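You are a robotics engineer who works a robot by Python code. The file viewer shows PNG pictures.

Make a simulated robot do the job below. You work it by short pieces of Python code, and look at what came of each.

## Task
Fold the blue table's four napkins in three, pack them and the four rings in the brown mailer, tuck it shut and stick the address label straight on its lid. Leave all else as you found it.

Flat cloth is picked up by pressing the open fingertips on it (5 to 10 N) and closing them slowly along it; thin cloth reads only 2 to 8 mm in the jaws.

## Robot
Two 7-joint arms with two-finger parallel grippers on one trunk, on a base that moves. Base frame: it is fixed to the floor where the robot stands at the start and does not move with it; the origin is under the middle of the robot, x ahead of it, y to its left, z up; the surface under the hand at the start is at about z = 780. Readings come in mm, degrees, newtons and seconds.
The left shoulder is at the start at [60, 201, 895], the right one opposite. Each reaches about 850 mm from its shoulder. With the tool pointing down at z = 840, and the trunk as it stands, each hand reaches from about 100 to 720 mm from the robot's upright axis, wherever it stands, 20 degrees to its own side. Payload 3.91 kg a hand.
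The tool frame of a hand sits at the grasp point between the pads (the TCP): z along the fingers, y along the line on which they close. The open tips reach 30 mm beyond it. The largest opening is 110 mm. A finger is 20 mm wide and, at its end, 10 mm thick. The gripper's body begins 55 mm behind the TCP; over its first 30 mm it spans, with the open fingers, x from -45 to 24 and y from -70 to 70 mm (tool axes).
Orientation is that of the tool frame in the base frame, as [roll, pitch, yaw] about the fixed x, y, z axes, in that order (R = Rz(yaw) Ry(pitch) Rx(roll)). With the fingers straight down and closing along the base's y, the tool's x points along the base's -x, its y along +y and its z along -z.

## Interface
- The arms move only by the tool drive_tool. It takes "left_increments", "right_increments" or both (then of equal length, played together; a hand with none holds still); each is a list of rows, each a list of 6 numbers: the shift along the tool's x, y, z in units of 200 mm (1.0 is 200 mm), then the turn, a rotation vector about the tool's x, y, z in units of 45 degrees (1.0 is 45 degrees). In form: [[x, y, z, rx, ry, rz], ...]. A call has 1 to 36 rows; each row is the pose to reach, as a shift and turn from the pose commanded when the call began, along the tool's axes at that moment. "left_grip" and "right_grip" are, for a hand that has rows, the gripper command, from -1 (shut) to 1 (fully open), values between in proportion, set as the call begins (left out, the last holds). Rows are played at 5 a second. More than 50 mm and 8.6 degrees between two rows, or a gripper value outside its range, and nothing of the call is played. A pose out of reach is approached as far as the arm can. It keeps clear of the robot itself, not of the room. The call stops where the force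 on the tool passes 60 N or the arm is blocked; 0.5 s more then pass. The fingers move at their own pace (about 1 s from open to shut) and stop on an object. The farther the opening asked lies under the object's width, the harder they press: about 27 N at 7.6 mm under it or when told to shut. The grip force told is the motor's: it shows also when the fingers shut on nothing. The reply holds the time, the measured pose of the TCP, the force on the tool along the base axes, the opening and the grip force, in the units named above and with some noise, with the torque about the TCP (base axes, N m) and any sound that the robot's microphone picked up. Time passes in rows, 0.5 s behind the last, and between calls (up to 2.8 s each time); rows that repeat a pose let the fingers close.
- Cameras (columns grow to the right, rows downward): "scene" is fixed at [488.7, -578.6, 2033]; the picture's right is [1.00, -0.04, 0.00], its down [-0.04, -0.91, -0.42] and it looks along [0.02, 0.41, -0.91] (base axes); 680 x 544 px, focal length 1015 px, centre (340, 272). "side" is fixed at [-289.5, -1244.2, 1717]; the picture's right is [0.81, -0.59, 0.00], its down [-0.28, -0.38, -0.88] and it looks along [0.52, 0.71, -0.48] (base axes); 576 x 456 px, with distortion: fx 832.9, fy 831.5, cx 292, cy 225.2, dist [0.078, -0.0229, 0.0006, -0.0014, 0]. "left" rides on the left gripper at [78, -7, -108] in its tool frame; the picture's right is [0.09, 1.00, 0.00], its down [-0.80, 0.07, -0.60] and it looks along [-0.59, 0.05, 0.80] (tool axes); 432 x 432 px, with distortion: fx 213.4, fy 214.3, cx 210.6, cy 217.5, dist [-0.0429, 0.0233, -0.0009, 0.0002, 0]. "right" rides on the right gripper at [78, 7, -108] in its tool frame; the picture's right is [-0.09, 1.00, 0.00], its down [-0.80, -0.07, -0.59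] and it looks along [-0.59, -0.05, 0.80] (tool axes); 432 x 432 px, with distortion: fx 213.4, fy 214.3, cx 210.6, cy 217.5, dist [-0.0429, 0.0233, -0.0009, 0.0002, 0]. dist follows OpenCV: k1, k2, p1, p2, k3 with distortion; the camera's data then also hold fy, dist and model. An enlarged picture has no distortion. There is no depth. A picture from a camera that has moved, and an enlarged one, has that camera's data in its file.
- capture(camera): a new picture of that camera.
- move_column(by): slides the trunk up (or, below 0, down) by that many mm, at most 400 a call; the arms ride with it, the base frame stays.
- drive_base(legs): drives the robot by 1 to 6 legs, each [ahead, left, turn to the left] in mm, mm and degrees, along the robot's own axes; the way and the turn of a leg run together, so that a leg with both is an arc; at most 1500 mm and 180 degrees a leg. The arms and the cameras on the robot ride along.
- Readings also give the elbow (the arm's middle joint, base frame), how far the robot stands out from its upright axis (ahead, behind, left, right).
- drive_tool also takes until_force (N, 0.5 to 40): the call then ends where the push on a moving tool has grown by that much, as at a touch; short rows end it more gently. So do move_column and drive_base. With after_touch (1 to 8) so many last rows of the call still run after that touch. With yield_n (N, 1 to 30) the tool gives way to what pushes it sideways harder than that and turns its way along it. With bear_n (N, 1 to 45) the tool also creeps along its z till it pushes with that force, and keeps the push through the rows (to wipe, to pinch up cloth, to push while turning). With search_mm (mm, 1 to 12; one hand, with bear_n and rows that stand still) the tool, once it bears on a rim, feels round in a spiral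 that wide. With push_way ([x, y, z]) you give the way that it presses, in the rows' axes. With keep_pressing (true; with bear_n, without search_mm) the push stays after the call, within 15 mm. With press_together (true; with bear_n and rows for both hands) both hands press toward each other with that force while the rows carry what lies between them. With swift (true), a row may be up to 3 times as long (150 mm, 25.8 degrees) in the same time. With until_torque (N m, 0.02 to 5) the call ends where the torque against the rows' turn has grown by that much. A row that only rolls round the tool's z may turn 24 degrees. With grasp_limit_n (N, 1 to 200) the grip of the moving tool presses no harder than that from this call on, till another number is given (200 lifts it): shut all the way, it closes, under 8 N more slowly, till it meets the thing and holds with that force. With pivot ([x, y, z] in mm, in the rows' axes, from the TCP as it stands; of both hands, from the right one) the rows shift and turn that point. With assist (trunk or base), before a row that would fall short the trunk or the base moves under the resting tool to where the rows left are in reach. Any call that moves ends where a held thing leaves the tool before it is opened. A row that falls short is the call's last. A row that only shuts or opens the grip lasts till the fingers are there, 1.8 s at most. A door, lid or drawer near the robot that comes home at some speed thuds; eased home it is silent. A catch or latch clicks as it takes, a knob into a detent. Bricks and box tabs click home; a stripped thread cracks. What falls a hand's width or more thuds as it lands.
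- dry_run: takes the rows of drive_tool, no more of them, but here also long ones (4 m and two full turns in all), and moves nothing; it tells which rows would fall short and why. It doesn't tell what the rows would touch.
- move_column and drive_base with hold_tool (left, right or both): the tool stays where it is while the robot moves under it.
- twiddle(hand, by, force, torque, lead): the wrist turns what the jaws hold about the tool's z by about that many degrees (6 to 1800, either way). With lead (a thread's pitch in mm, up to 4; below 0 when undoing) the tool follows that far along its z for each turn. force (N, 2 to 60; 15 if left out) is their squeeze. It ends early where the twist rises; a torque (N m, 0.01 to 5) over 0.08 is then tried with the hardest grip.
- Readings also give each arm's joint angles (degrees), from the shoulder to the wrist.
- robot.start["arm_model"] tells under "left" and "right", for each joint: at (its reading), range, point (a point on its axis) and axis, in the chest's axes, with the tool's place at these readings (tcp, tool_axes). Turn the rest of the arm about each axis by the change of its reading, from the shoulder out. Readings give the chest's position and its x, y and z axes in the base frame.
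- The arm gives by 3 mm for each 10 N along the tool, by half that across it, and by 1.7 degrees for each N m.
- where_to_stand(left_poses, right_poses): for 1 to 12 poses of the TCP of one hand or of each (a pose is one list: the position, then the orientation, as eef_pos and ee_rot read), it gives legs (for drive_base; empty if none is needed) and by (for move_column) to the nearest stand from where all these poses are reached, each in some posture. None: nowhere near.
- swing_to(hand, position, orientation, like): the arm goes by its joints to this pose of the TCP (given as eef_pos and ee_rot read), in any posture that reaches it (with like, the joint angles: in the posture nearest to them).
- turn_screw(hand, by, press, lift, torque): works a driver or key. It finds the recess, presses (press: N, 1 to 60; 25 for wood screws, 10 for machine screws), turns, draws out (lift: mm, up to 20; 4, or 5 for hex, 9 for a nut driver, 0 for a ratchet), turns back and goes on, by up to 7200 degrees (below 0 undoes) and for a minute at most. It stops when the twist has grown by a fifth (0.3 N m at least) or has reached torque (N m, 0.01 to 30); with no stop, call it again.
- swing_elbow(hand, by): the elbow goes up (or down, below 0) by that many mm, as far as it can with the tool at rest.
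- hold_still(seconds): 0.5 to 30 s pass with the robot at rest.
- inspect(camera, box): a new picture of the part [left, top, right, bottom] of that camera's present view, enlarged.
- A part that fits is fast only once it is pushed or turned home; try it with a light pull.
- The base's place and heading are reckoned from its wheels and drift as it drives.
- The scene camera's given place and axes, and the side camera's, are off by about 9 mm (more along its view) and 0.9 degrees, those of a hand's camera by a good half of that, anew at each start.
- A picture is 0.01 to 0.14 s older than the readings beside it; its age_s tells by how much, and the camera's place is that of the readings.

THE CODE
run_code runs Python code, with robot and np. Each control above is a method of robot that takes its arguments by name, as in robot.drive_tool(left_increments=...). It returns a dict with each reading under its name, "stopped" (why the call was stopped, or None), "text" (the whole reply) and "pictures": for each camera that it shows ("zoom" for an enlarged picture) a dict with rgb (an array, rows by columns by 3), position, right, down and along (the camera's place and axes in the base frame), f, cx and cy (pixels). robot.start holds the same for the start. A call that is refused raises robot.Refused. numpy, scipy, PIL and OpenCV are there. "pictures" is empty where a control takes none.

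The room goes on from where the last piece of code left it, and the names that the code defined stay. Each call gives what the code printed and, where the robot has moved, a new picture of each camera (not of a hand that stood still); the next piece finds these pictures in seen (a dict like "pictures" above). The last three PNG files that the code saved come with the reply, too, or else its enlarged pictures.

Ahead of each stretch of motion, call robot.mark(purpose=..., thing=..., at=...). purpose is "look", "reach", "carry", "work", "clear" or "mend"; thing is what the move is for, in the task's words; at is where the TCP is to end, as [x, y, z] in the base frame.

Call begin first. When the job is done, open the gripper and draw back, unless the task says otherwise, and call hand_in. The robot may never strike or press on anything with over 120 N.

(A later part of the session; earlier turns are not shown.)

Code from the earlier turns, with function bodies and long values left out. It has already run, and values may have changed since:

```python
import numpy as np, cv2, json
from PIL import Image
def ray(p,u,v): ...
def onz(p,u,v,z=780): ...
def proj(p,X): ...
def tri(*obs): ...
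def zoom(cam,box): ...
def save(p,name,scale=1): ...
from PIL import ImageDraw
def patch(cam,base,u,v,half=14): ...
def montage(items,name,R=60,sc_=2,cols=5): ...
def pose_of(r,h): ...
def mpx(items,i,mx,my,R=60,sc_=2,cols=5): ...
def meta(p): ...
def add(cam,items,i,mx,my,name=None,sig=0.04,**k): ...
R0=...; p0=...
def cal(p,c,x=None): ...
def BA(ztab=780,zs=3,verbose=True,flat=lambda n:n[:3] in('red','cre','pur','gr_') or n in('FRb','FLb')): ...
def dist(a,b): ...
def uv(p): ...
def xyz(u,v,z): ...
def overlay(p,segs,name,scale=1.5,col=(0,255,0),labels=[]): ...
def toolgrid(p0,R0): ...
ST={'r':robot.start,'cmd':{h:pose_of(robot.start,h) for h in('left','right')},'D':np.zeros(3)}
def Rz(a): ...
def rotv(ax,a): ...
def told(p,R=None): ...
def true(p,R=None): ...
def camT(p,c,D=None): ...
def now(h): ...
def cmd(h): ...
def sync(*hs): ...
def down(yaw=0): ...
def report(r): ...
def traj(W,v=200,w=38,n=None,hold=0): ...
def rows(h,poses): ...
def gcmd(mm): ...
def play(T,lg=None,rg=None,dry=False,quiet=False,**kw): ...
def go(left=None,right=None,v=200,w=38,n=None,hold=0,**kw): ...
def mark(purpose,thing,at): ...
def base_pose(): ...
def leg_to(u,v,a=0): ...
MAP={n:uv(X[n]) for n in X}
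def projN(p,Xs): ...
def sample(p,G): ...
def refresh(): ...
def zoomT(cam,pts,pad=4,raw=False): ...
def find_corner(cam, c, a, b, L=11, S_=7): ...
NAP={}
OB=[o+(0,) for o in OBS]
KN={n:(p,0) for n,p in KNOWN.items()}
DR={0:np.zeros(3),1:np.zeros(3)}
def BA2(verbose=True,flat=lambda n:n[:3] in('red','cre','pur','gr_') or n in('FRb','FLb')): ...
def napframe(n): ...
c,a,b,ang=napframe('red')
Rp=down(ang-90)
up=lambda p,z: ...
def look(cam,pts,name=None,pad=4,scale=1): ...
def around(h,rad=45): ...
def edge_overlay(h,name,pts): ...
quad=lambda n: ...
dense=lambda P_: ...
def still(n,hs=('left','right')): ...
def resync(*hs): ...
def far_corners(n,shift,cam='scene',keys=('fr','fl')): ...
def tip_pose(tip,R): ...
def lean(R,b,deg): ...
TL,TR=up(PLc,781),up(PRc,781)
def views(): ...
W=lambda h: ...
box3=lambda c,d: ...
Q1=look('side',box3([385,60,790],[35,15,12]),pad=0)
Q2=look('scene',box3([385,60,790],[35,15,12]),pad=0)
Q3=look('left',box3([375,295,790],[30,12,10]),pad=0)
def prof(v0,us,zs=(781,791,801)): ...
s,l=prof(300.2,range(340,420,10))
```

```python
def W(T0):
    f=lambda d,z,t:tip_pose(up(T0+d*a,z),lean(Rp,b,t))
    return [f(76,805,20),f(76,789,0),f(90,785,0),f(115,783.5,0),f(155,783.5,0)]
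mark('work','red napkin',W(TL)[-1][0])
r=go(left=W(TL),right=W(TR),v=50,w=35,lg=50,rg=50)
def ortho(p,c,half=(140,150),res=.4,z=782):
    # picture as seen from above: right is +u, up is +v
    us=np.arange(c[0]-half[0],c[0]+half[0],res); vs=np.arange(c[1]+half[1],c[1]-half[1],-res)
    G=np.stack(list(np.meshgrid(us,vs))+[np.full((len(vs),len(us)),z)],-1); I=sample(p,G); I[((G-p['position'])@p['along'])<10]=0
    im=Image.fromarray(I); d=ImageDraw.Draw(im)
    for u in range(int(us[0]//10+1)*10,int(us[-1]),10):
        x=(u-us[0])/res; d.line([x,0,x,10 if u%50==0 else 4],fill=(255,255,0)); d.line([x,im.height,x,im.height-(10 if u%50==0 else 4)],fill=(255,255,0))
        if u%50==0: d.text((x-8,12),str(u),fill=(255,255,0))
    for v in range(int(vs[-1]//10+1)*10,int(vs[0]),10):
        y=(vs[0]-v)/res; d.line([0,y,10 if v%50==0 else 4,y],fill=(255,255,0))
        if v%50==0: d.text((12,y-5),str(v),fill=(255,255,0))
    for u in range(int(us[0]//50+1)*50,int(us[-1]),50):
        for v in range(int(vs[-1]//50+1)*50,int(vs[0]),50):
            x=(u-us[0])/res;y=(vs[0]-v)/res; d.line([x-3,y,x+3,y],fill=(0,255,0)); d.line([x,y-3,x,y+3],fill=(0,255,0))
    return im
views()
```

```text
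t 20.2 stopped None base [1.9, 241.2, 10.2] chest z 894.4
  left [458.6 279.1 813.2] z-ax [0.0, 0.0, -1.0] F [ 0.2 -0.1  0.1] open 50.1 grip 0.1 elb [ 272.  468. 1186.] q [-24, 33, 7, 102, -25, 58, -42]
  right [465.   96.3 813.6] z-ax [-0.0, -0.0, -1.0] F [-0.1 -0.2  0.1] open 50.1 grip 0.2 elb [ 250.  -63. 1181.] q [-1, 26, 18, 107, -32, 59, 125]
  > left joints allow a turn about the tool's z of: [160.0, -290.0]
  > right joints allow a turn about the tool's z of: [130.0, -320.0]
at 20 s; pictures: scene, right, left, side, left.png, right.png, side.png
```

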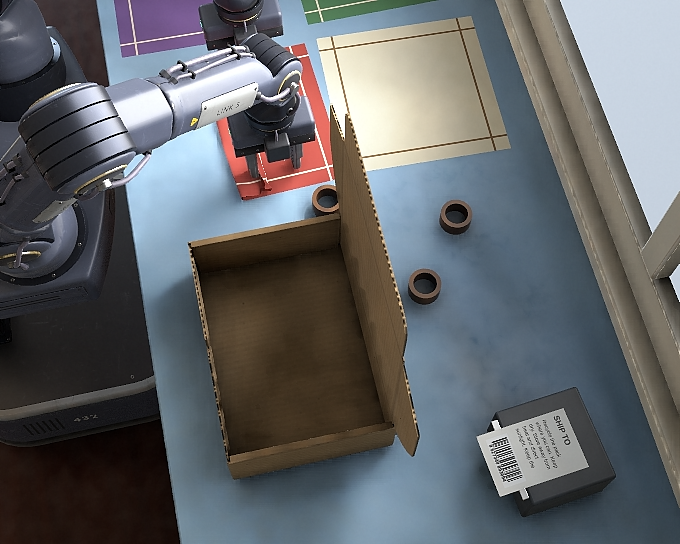

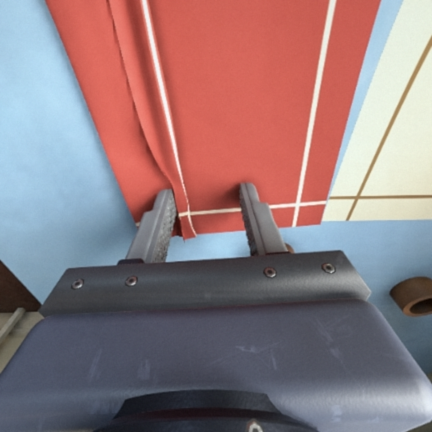

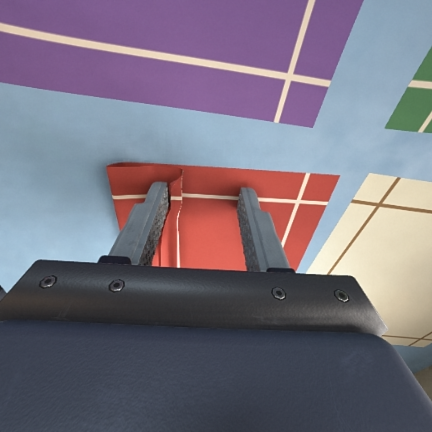

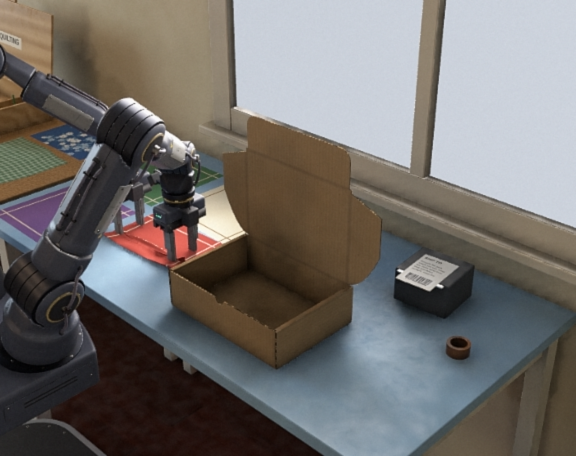

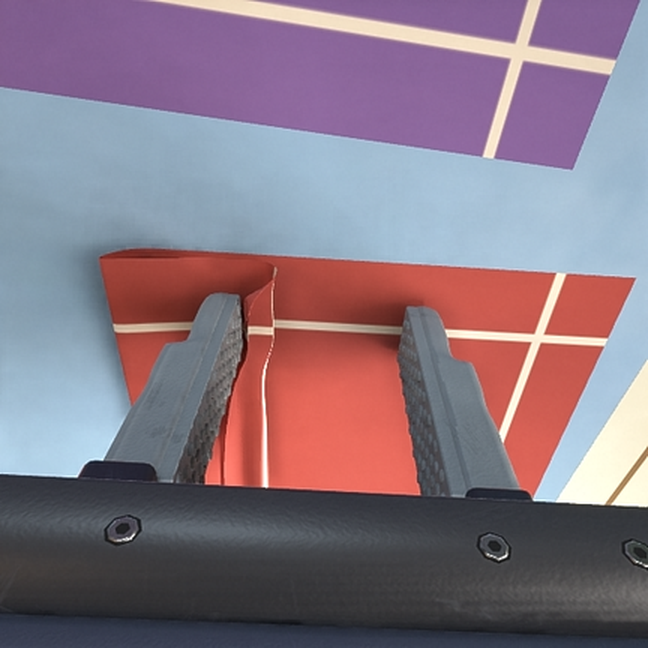

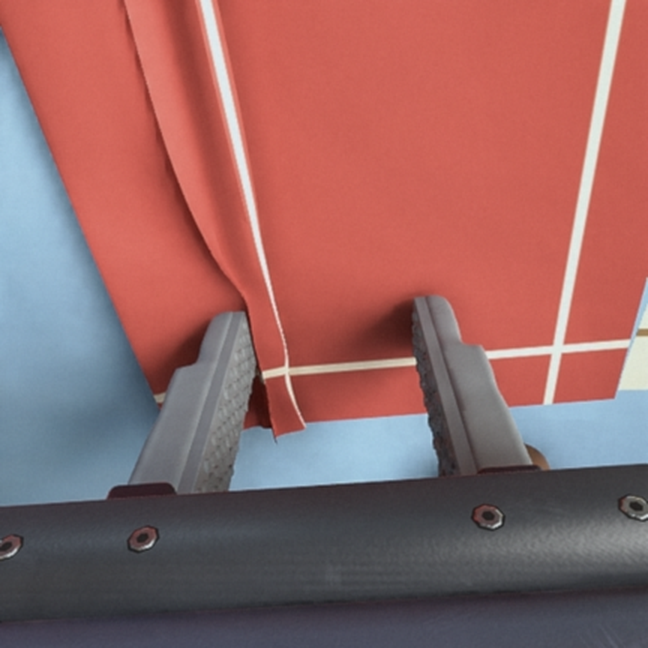

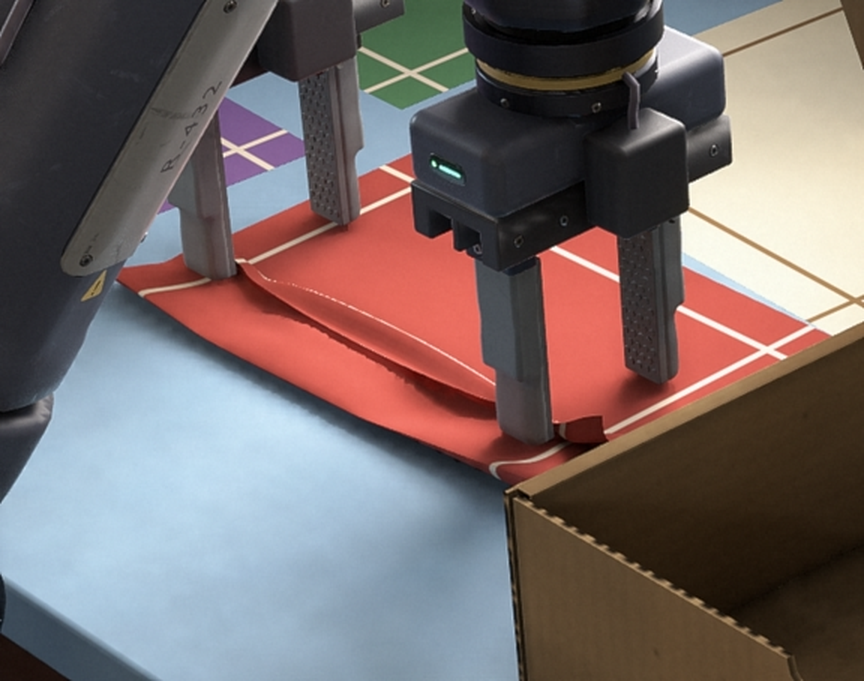

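```python
refresh()
for h in('left','right'):
    p=now(h)[0]; c0=[p[0]+25,p[1]+5,782]
    z=zoomT(h,box3(c0,[100,60,1])); ortho(z,c0,(100,60),.2).save(h+'.png')
z=zoomT('scene',box3([490,70,782],[100,60,1])); ortho(z,[490,70],(100,60),.2).save('scene.png')
```

```text
at 20 s; pictures: left.png, right.png, scene.png
```

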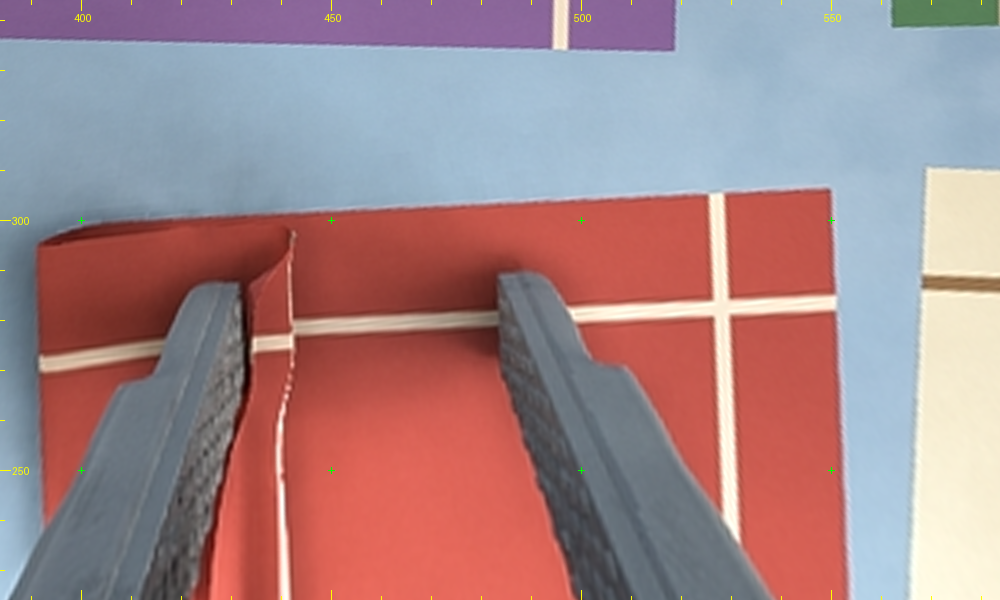

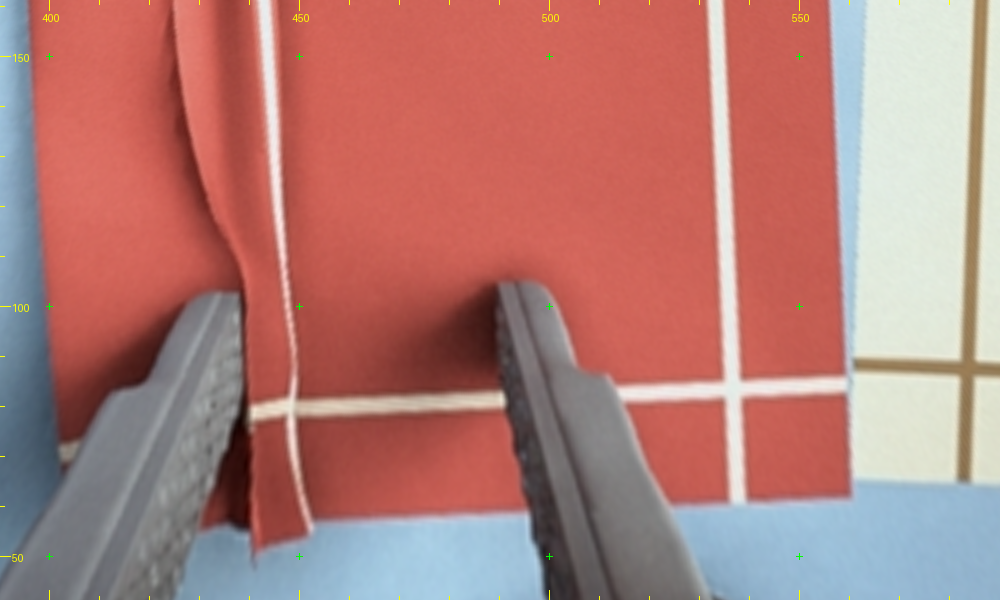

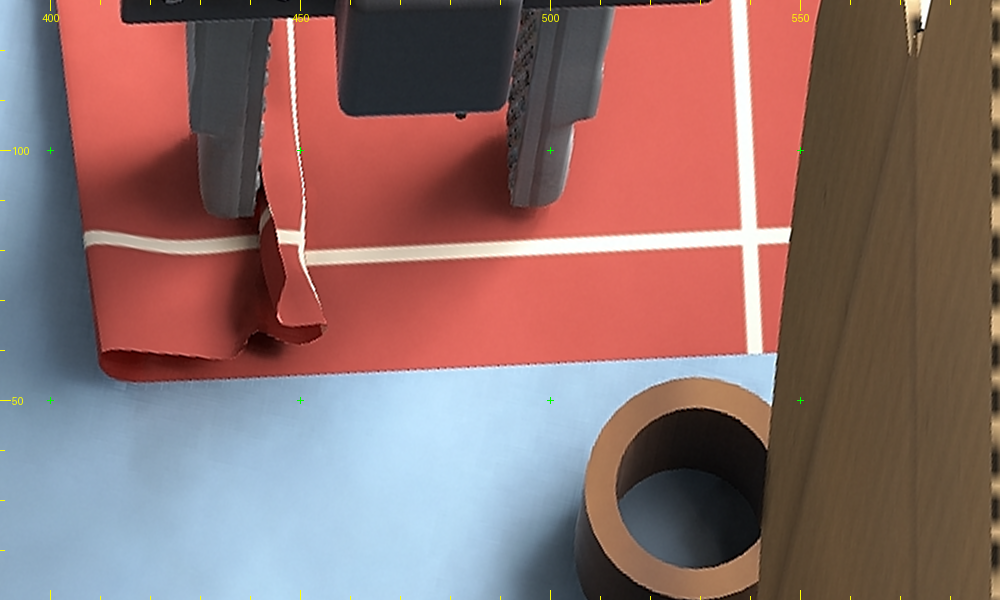

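```python
Rs=lean(Rp,b,-2)
SL=np.array([412.,277.5,0]); SR=np.array([419.,94.8,0])
mark('mend','red napkin',up(SL,812))
r=go(left=[tip_pose(up(SL+30*a,812),Rp)],right=[tip_pose(up(SR+30*a,812),Rp)],v=120,quiet=True)
W=lambda S_:[tip_pose(up(S_+3*a,812),Rs),tip_pose(up(S_-2*a,800),Rs),tip_pose(up(S_,784),Rs)]
r=go(left=W(SL),right=W(SR),v=60,lg=0,rg=0,quiet=True)
r=play(still(4),bear_n=4); resync()
views()
```

```text
t 24.3 stopped None base [1.9, 241.2, 10.2] chest z 894.6
  left [411.2 277.2 811.5] z-ax [0.03, 0.0, -1.0] F [0.3 0.8 4.5] open 0.1 grip 0.0 elb [ 245.  474. 1200.] q [-27, 28, 7, 112, -27, 53, -36]
  right [418.   93.7 811.7] z-ax [0.04, 0.0, -1.0] F [ 0.2 -0.2  4.1] open 0.3 grip 0.0 elb [ 211.  -68. 1197.] q [-2, 19, 18, 118, -32, 53, 128]
  > left joints allow a turn about the tool's z of: [170.0, -280.0]
  > right joints allow a turn about the tool's z of: [50.0, -330.0]
at 24 s; pictures: scene, right, left, side, left.png, right.png, side.png
```

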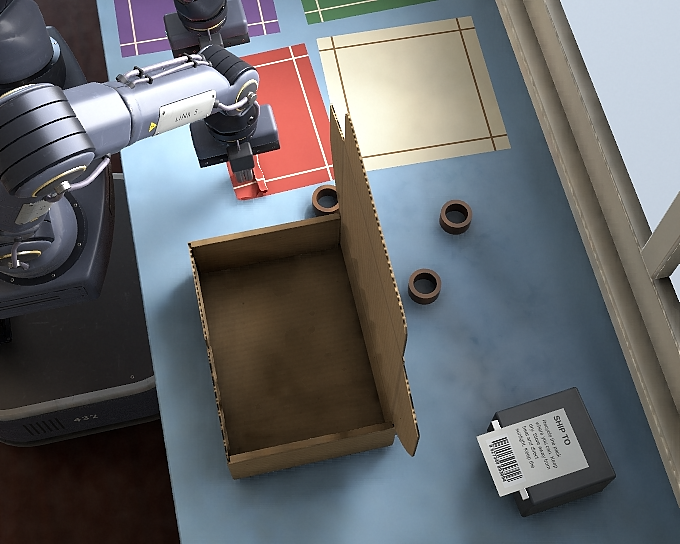

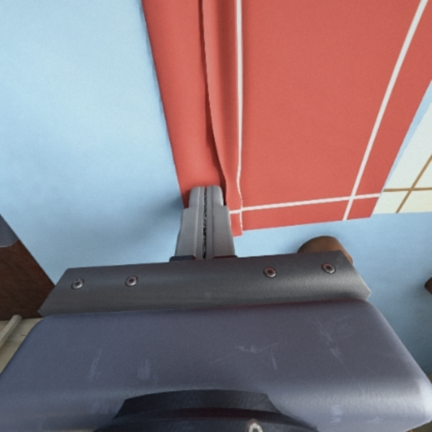

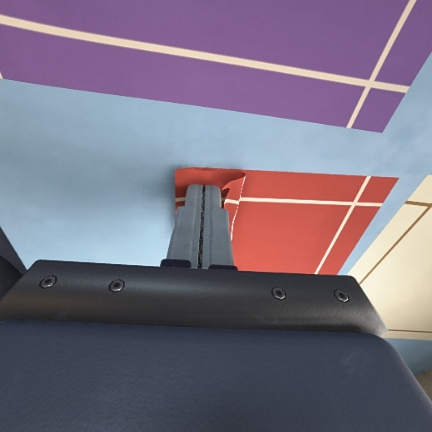

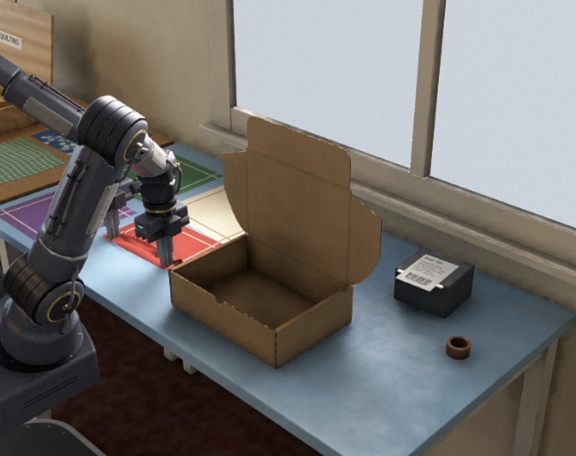

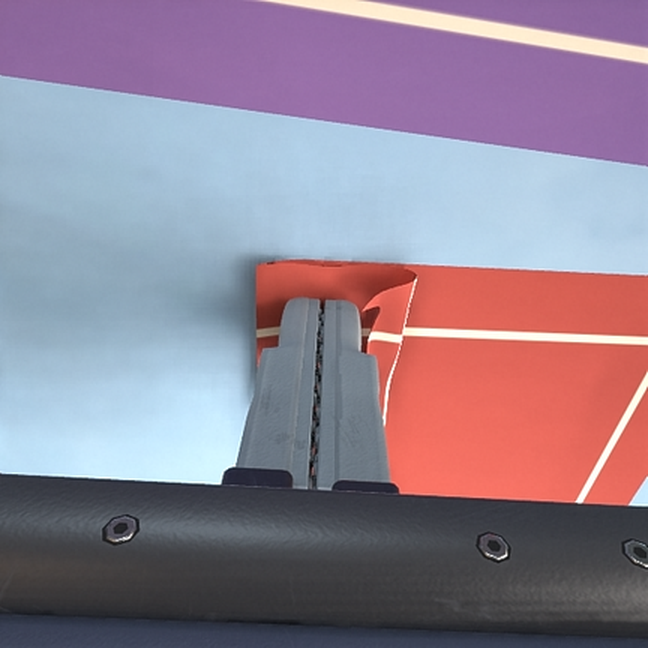

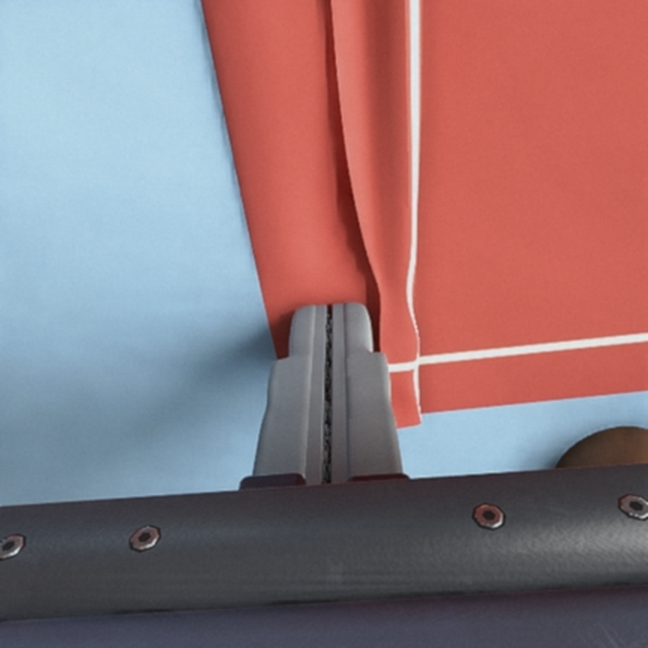

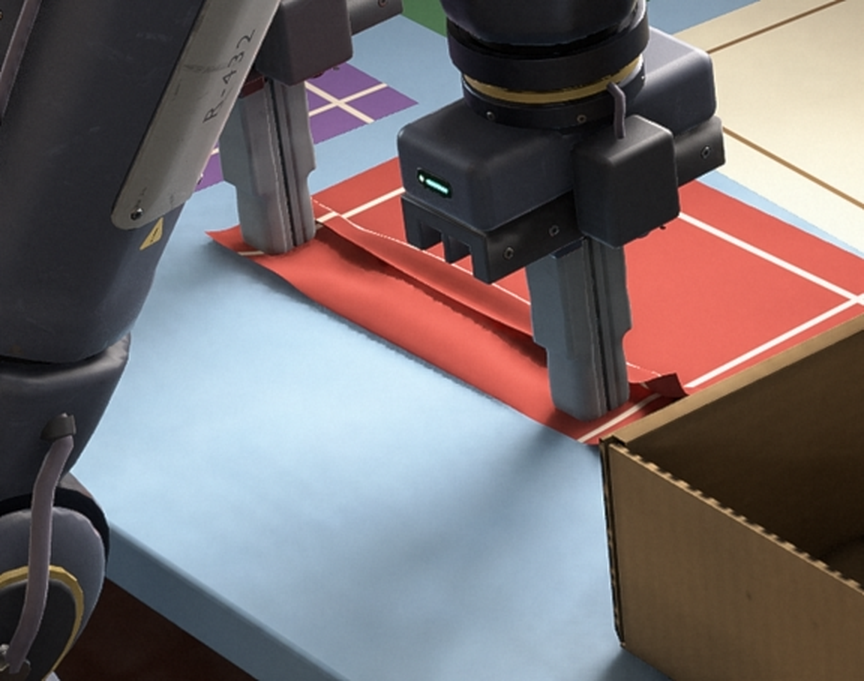

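```python
mark('mend','red napkin',cmd('left')[0])
r=play(still(5),lg=64,rg=64,bear_n=4); resync()
views()
```

```text
t 26.3 stopped None base [1.9, 241.2, 10.2] chest z 894.5
  left [411.7 277.6 812.4] z-ax [0.03, 0.0, -1.0] F [0.9 0.4 4.5] open 63.8 grip 0.0 elb [ 245.  475. 1200.] q [-27, 28, 7, 112, -26, 53, -36]
  right [418.6  94.4 812.7] z-ax [0.03, 0.0, -1.0] F [ 0.8 -0.5  4.5] open 63.6 grip 0.0 elb [ 212.  -68. 1197.] q [-2, 19, 18, 118, -32, 54, 128]
  > left joints allow a turn about the tool's z of: [170.0, -280.0]
  > right joints allow a turn about the tool's z of: [50.0, -330.0]
at 26 s; pictures: scene, right, left, side, left.png, right.png, side.png
```

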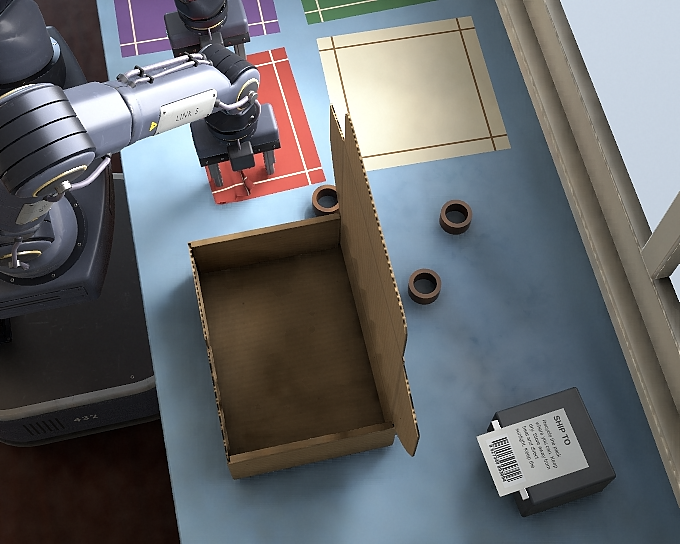

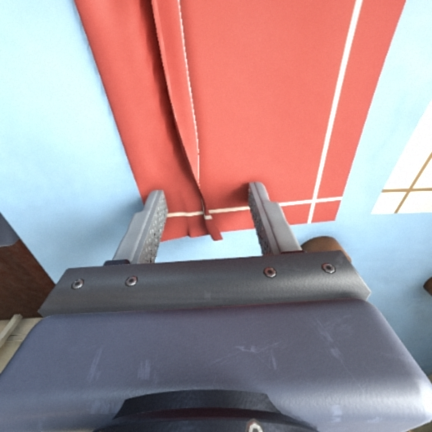

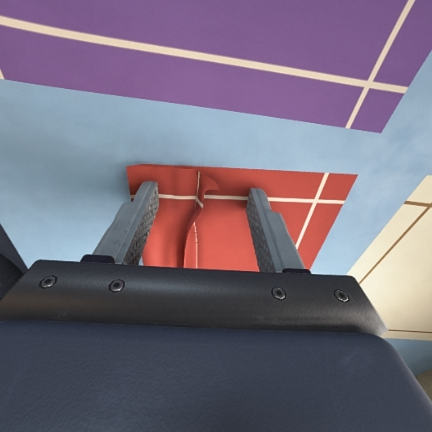

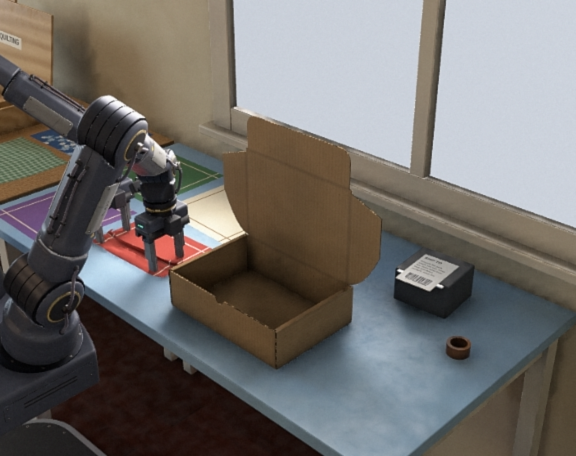

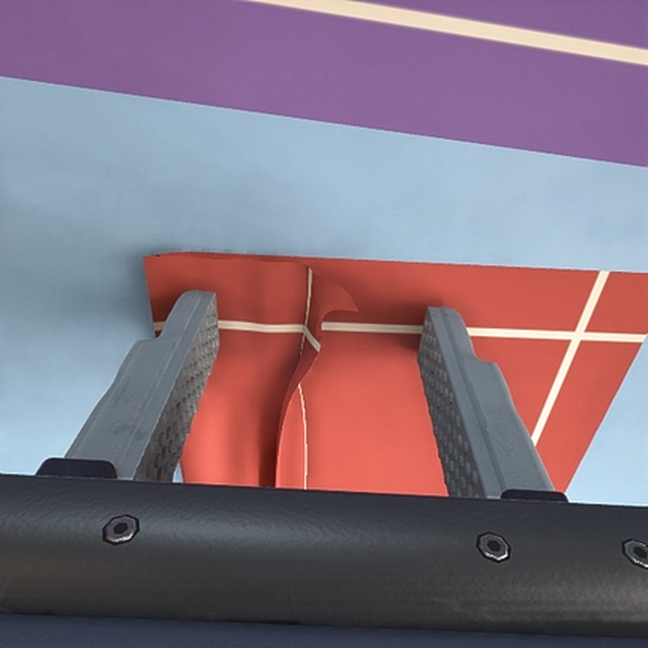

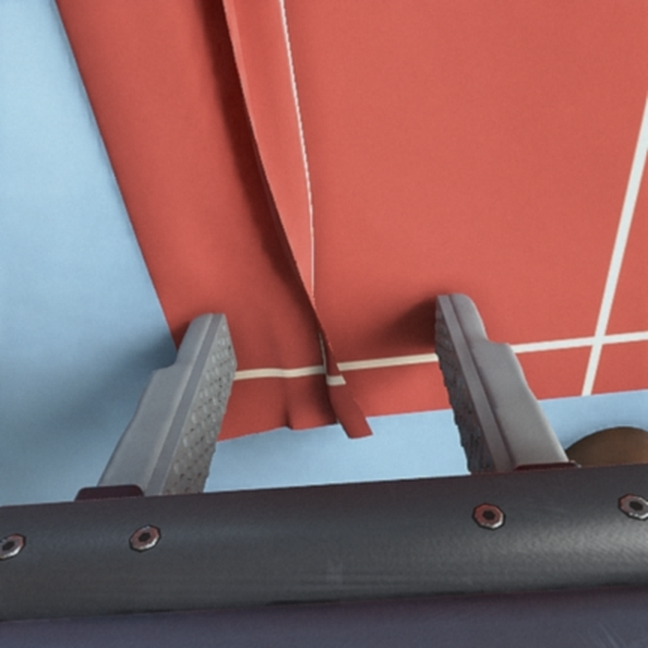

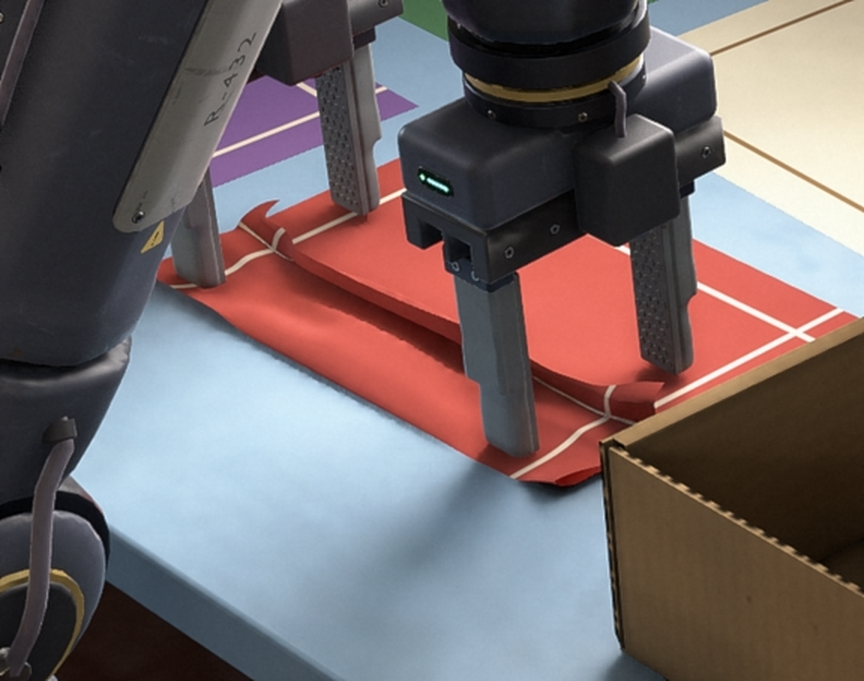

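```python
Rs=lean(Rp,b,-1.5)
SM=np.array([385.,186,0])
mark('mend','red napkin',up(SM,812))
r=go(left=[tip_pose(up(SL+[0,5,0],814),Rp)],right=[tip_pose(up(SR+[0,5,0],814),Rp)],v=140,quiet=True)
r=go(left=[tip_pose([420,350,815],Rp),tip_pose([420,352,815],Rp),tip_pose([420,354,815],Rp)],right=[tip_pose(up(SM+[2,-10,0],812),Rs),tip_pose(up(SM-1*a,800),Rs),tip_pose(up(SM,784),Rs)],v=90,lg=18,rg=0,quiet=True)
r=play(still(4,['right']),bear_n=4,quiet=True); resync('right')
r=play(still(5,['right']),rg=64,bear_n=4); resync('right')
look('left',box3([400,200,785],[70,130,5]),'left.png',scale=1.5); look('right',box3([400,230,785],[70,100,5]),'right.png',scale=1.5); look('side',box3([420,180,785],[90,130,5]),'side.png',scale=1.5)
```

```text
t 32.8 stopped None base [1.9, 241.2, 10.2] chest z 894.4
  left [420.  354.5 845.3] z-ax [-0.0, -0.0, -1.0] F [ 0.   0.1 -0.2] open 18.1 grip 0.0 elb [ 205.  520. 1207.] q [-18, 18, 6, 112, -24, 60, -50]
  right [385.1 186.5 812.1] z-ax [0.02, -0.0, -1.0] F [ 1.2 -0.4  5. ] open 63.8 grip 0.1 elb [ 241.  -28. 1196.] q [-17, 25, 20, 118, -32, 55, 146]
  > right joints allow a turn about the tool's z of: [30.0, -350.0]
at 33 s; pictures: scene, right, left, side, left.png, right.png, side.png
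```

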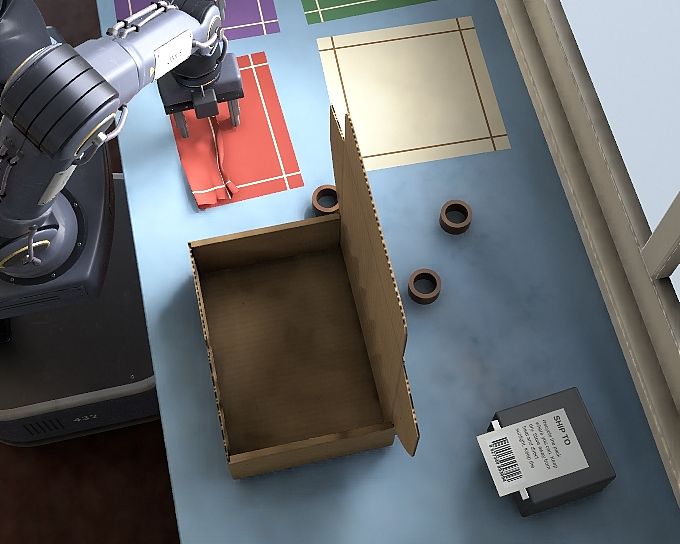

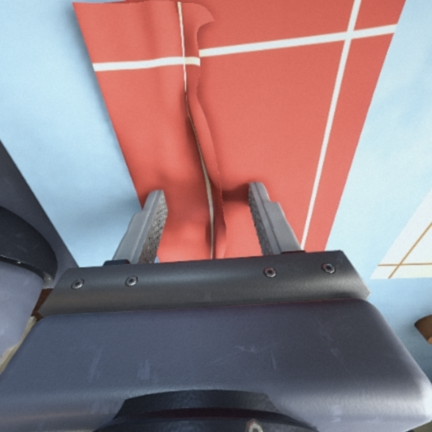

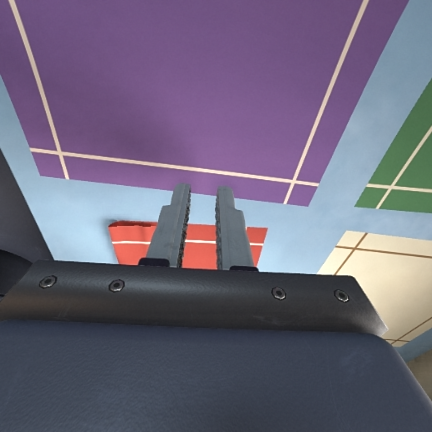

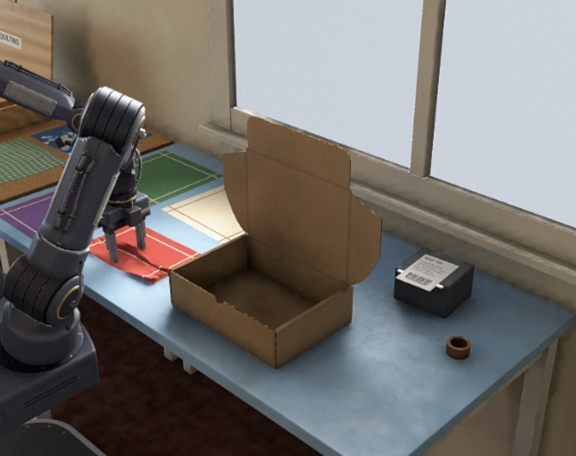

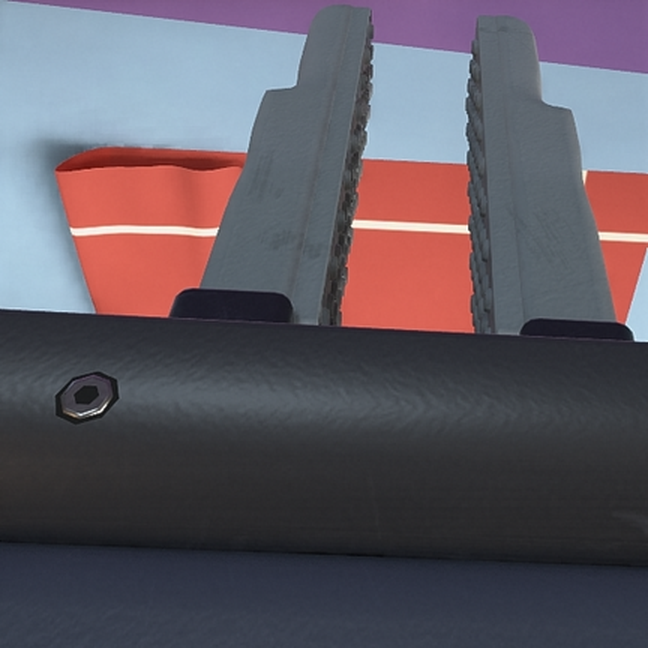

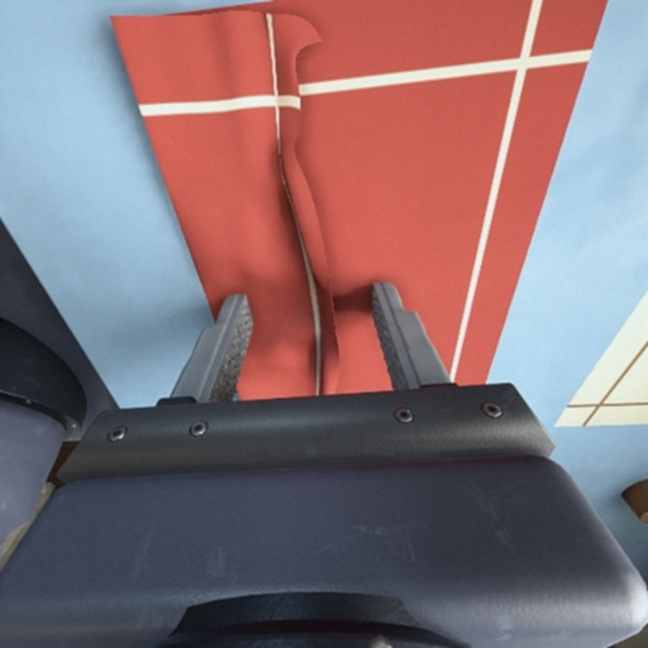

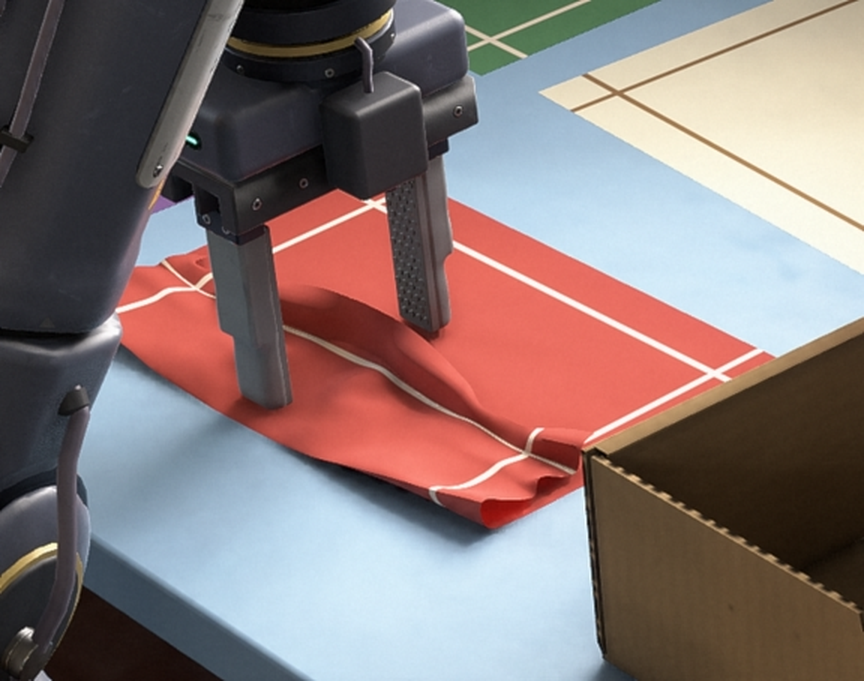

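```python
refresh(); NEW=[]; items=[]
for cam,n,k in[('left','pur','nr'),('left','pur','fr'),('left','gr','nr'),('left','cream','nl'),('right','cream','nl')]:
    c0,a0,b0=NAP[n][k]; c2,praw,px,s=find_corner(cam,up(MAP[n+'_'+k],780.6),a0,b0)
    NEW.append((cam,meta(praw),px,n+'_'+k,0.07,1)); items.append((f'{cam} {n}_{k}',praw,px)); print(cam,n,k,c2-MAP[n+'_'+k],s)
TP=[]
for h in('left','right'):
    p0,R0=now(h); w=ST['r'][h+'_opening']/2+1
    for s_ in(1,-1):
        t=p0+R0@np.array([10,s_*w,30]); praw=zoomT(h,box3(t,[8,8,8]),raw=True); items.append((f'{h} tip {s_}',praw,proj(camT(praw,h),t))); TP.append((h,told(t)))
p0,R0=now('right'); w=ST['r']['right_opening']/2+1
for cam in('scene','side'):
    for s_ in(1,-1):
        t=p0+R0@np.array([-10,s_*w,30]); praw=zoomT(cam,box3(t,[8,8,8]),raw=True); items.append((f'{cam} tip {s_}',praw,proj(camT(praw,cam),t))); TP.append((cam,told(t)))
montage(items,'m1.png')
z=zoomT('scene',box3([420,180,782],[110,140,1])); ortho(z,[420,180],(110,140),.3,z=780.6).save('scene.png')
```

```text
left pur nr [0.2 1.4 0.8] 9.01413428541032
left pur fr [-2.   1.1  0.8] 9.836221316461184
left gr nr [-2.2  1.   0.8] 13.98201715155725
left cream nl [-2.3  1.2  0.8] 9.02815281991787
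Traceback (most recent call last):
  File "code28", line 4, in <module>
    c0,a0,b0=NAP[n][k]; c2,praw,px,s=find_corner(cam,up(MAP[n+'_'+k],780.6),a0,b0)
                                     ~~~~~~~~~~~^^^^^^^^^^^^^^^^^^^^^^^^^^^^^^^^^^
  File "code13", line 22, in find_corner
    praw=zoomT(cam,[c+i*22*a+j*22*b for i in(-1,1) for j in(-1,1)],raw=True); p=camT(praw,cam); c=c.copy(); sc_=[]
  File "code13", line 18, in zoomT
    p=zoom(cam,[int(l),int(t),int(np.ceil(r_)),int(np.ceil(b_))])
  File "code2", line 29, in zoom
    return robot.inspect(camera=cam,box=box)['pictures']['zoom']
           ~~~~~~~~~~~~~^^^^^^^^^^^^^^^^^^^^
Refused: 573 is not a number from 0 to 432
at 33 s; pictures: 247_zoom.png, 248_zoom.png, 249_zoom.png
```

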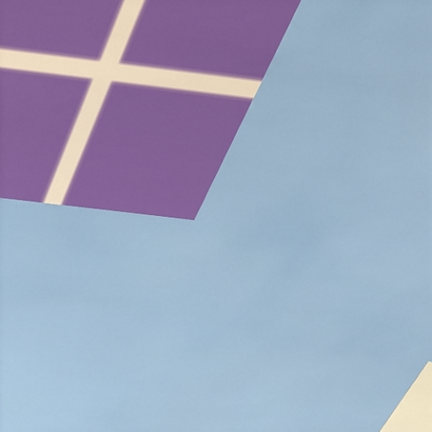

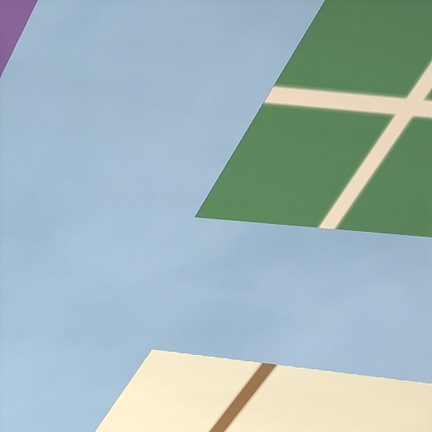

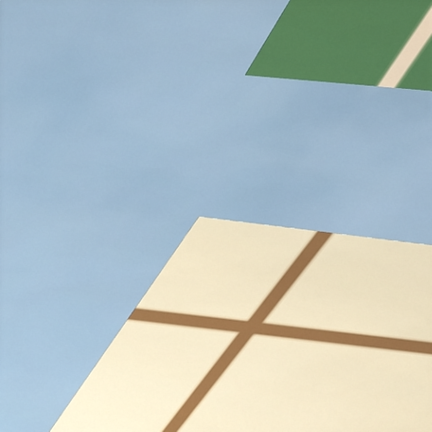

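```python
for cam,n,k in[('right','cream','nr')]:
    c0,a0,b0=NAP[n][k]; c2,praw,px,s=find_corner(cam,up(MAP[n+'_'+k],780.6),a0,b0)
    NEW.append((cam,meta(praw),px,n+'_'+k,0.07,1)); items.append((f'{cam} {n}_{k}',praw,px)); print(cam,n,k,c2-MAP[n+'_'+k],s)
TP=[]
for h in('left','right'):
    p0,R0=now(h); w=ST['r'][h+'_opening']/2+1
    for s_ in(1,-1):
        t=p0+R0@np.array([10,s_*w,30]); praw=zoomT(h,box3(t,[8,8,8]),raw=True); items.append((f'{h} tip {s_}',praw,proj(camT(praw,h),t))); TP.append((h,told(t)))
p0,R0=now('right'); w=ST['r']['right_opening']/2+1
for cam in('scene','side'):
    for s_ in(1,-1):
        t=p0+R0@np.array([-10,s_*w,30]); praw=zoomT(cam,box3(t,[8,8,8]),raw=True); items.append((f'{cam} tip {s_}',praw,proj(camT(praw,cam),t))); TP.append((cam,told(t)))
montage(items,'m1.png')
z=zoomT('scene',box3([420,180,782],[110,140,1])); ortho(z,[420,180],(110,140),.3,z=780.6).save('scene.png')
```

```text
right cream nr [-3.5  0.2  0.8] 7.302328609983737
at 33 s; pictures: m1.png, scene.png
```

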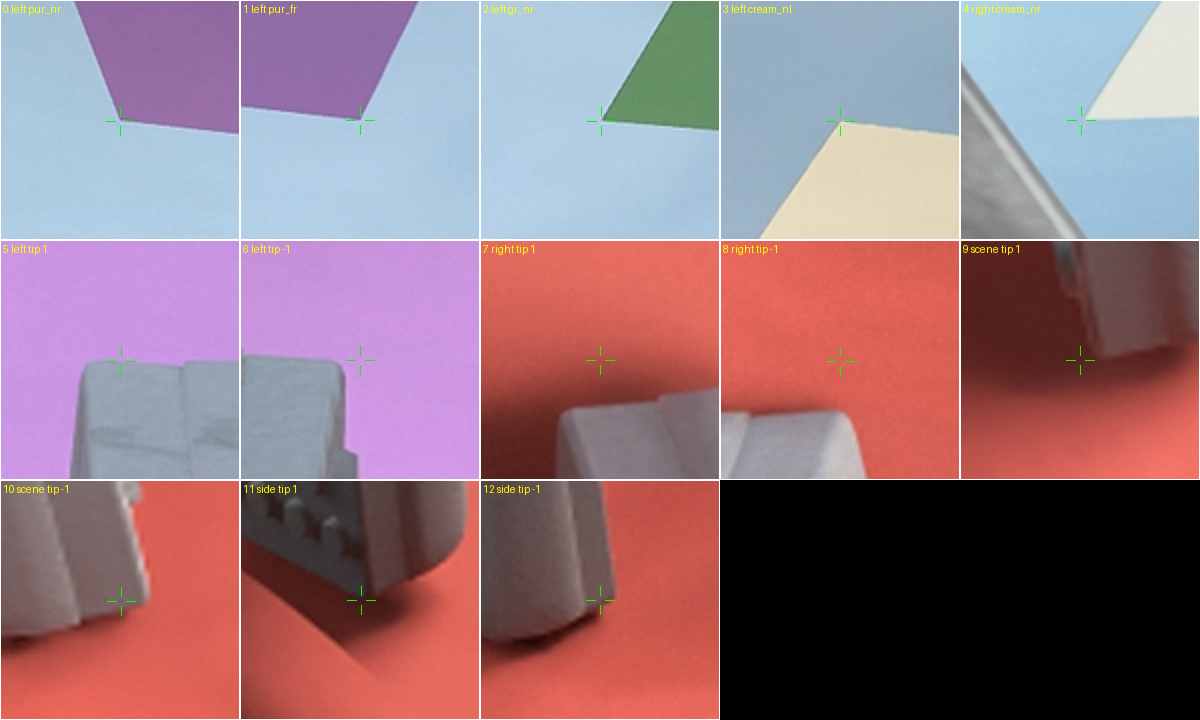

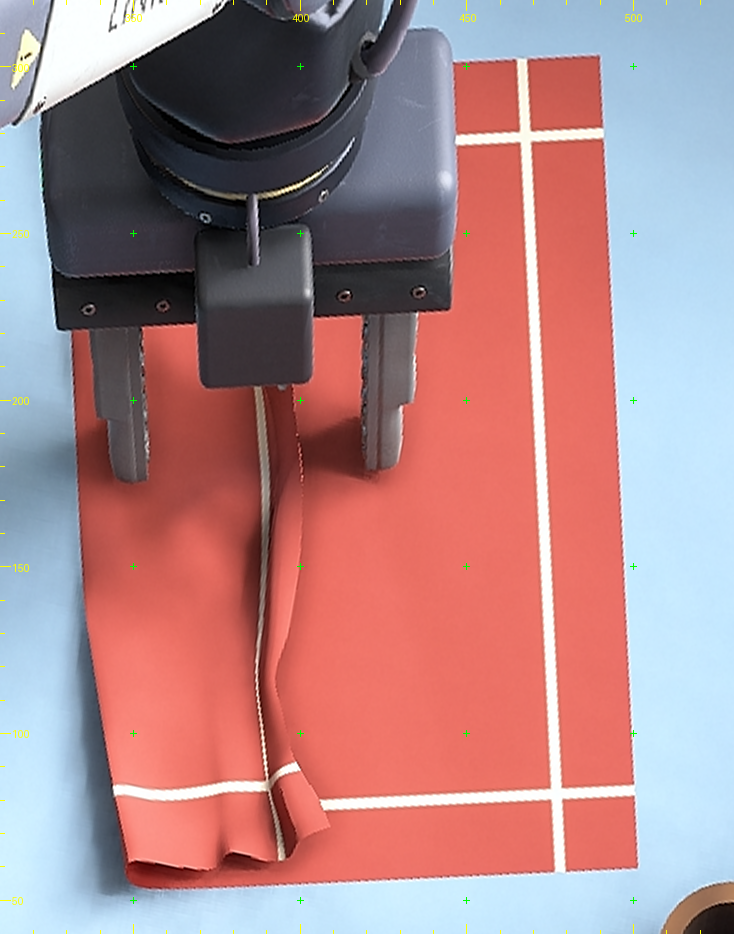

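```python
OB+=NEW
for j,m in enumerate([(84,361),(345,362),(559,410),(848,410),(1100,357),(150,604),(372,594),(616,602)]):
    cam,pt=TP[j]; p,q=mpx(items,5+j,*m); KN[f'tp{j}']=(pt,1)
    OB.append((cam,meta(p),q,f'tp{j}',0.1 if j<4 else .025,1 if j<4 else 0))
for i in range(8):
    h='left' if i<4 else 'right'; t=[(10,56,30),(-10,56,30),(10,-56,30),(-10,-56,30)][i%4]
    p0,R0=pose_of(robot.start,h); KN[f'tip{i}']=(p0+R0@np.array(t),0)
OB=[(o[:4]+(0.15,o[5]) if o[3].startswith('tip') else o) for o in OB]
ZT=[779.9,.4]
BA2(); ST['D']=DR[1]
for n in sorted(MAP): print(n,MAP[n])
a0=Rz(2.6)@[1,0,0]; b0=Rz(2.6)@[0,1,0]
for cam in('scene','side','right'):
    for c0,e1,e2 in(([501,60,780.6],-a0,b0),([490,303,780.6],-a0,-b0)):
        try: c2,_,_,s=find_corner(cam,np.array(c0),e1,e2); print(cam,c2,round(s,1))
        except Exception as e: print(cam,'-')
```

```text
{'scene': [1.5, -6.45, -11.31, 0.38, 0.49, 0.03], 'right': [2.6, -3.78, -8.89, 0.05, 0.41, 0.22], 'left': [5.74, -2.71, 0.55, 0.07, -0.41, 0.52], 'side': [-0.64, 1.52, -6.23, -0.05, -0.27, -0.15]} zt 779.6 cost 34.3 {0: [0.0, 0.0, 0.0], 1: [0.73, -1.78, 0.1]}
[('right', 'tip5', 2.8), ('right', 'tip7', 2.2), ('left', 'tp0', 2.4), ('right', 'tp2', 2.6), ('right', 'tp3', 2.4)]
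FLb [327.9 -37.2 780.4]
FLt [327.3 -36.3 863.9]
FRb [ 327.6 -333.8  780.4]
FRt [ 327.4 -333.6  863.5]
cream_fl [818.3 301.5 780.4]
cream_fr [809.   56.6 780.4]
cream_nl [573.5 310.9 780.4]
cream_nr [564.   65.7 780.5]
gr_fr [811.5 343.  780.4]
gr_nl [562.9 584.7 780.4]
gr_nr [566.4 339.5 780.3]
lab_fl [ 738.1 -354.7  854.8]
lab_fr [ 745.4 -430.5  854.6]
lab_nl [ 624.7 -365.6  853.7]
lab_nr [ 631.7 -441.3  854. ]
pur_fl [527.2 579.8 780.4]
pur_fr [522.1 334.7 780.3]
pur_nr [276.9 340.1 780.3]
red_fl [524.7 306.  780.4]
red_fr [532.4  61.  780.4]
red_nl [279.7 298.2 780.4]
red_nr [287.5  53.2 780.4]
ring1 [526.8  21.9 801.6]
scene [501.6  60.  780.6] 19.1
scene [490.5 305.  780.6] 17.8
side [500.6  65.3 780.6] 8.2
side [481.3 308.2 780.6] 0.2
right [510.   59.8 780.6] 0.8
right [490.5 295.9 780.6] 15.3
at 33 s; pictures: 263_zoom.png, 264_zoom.png, 265_zoom.png
```

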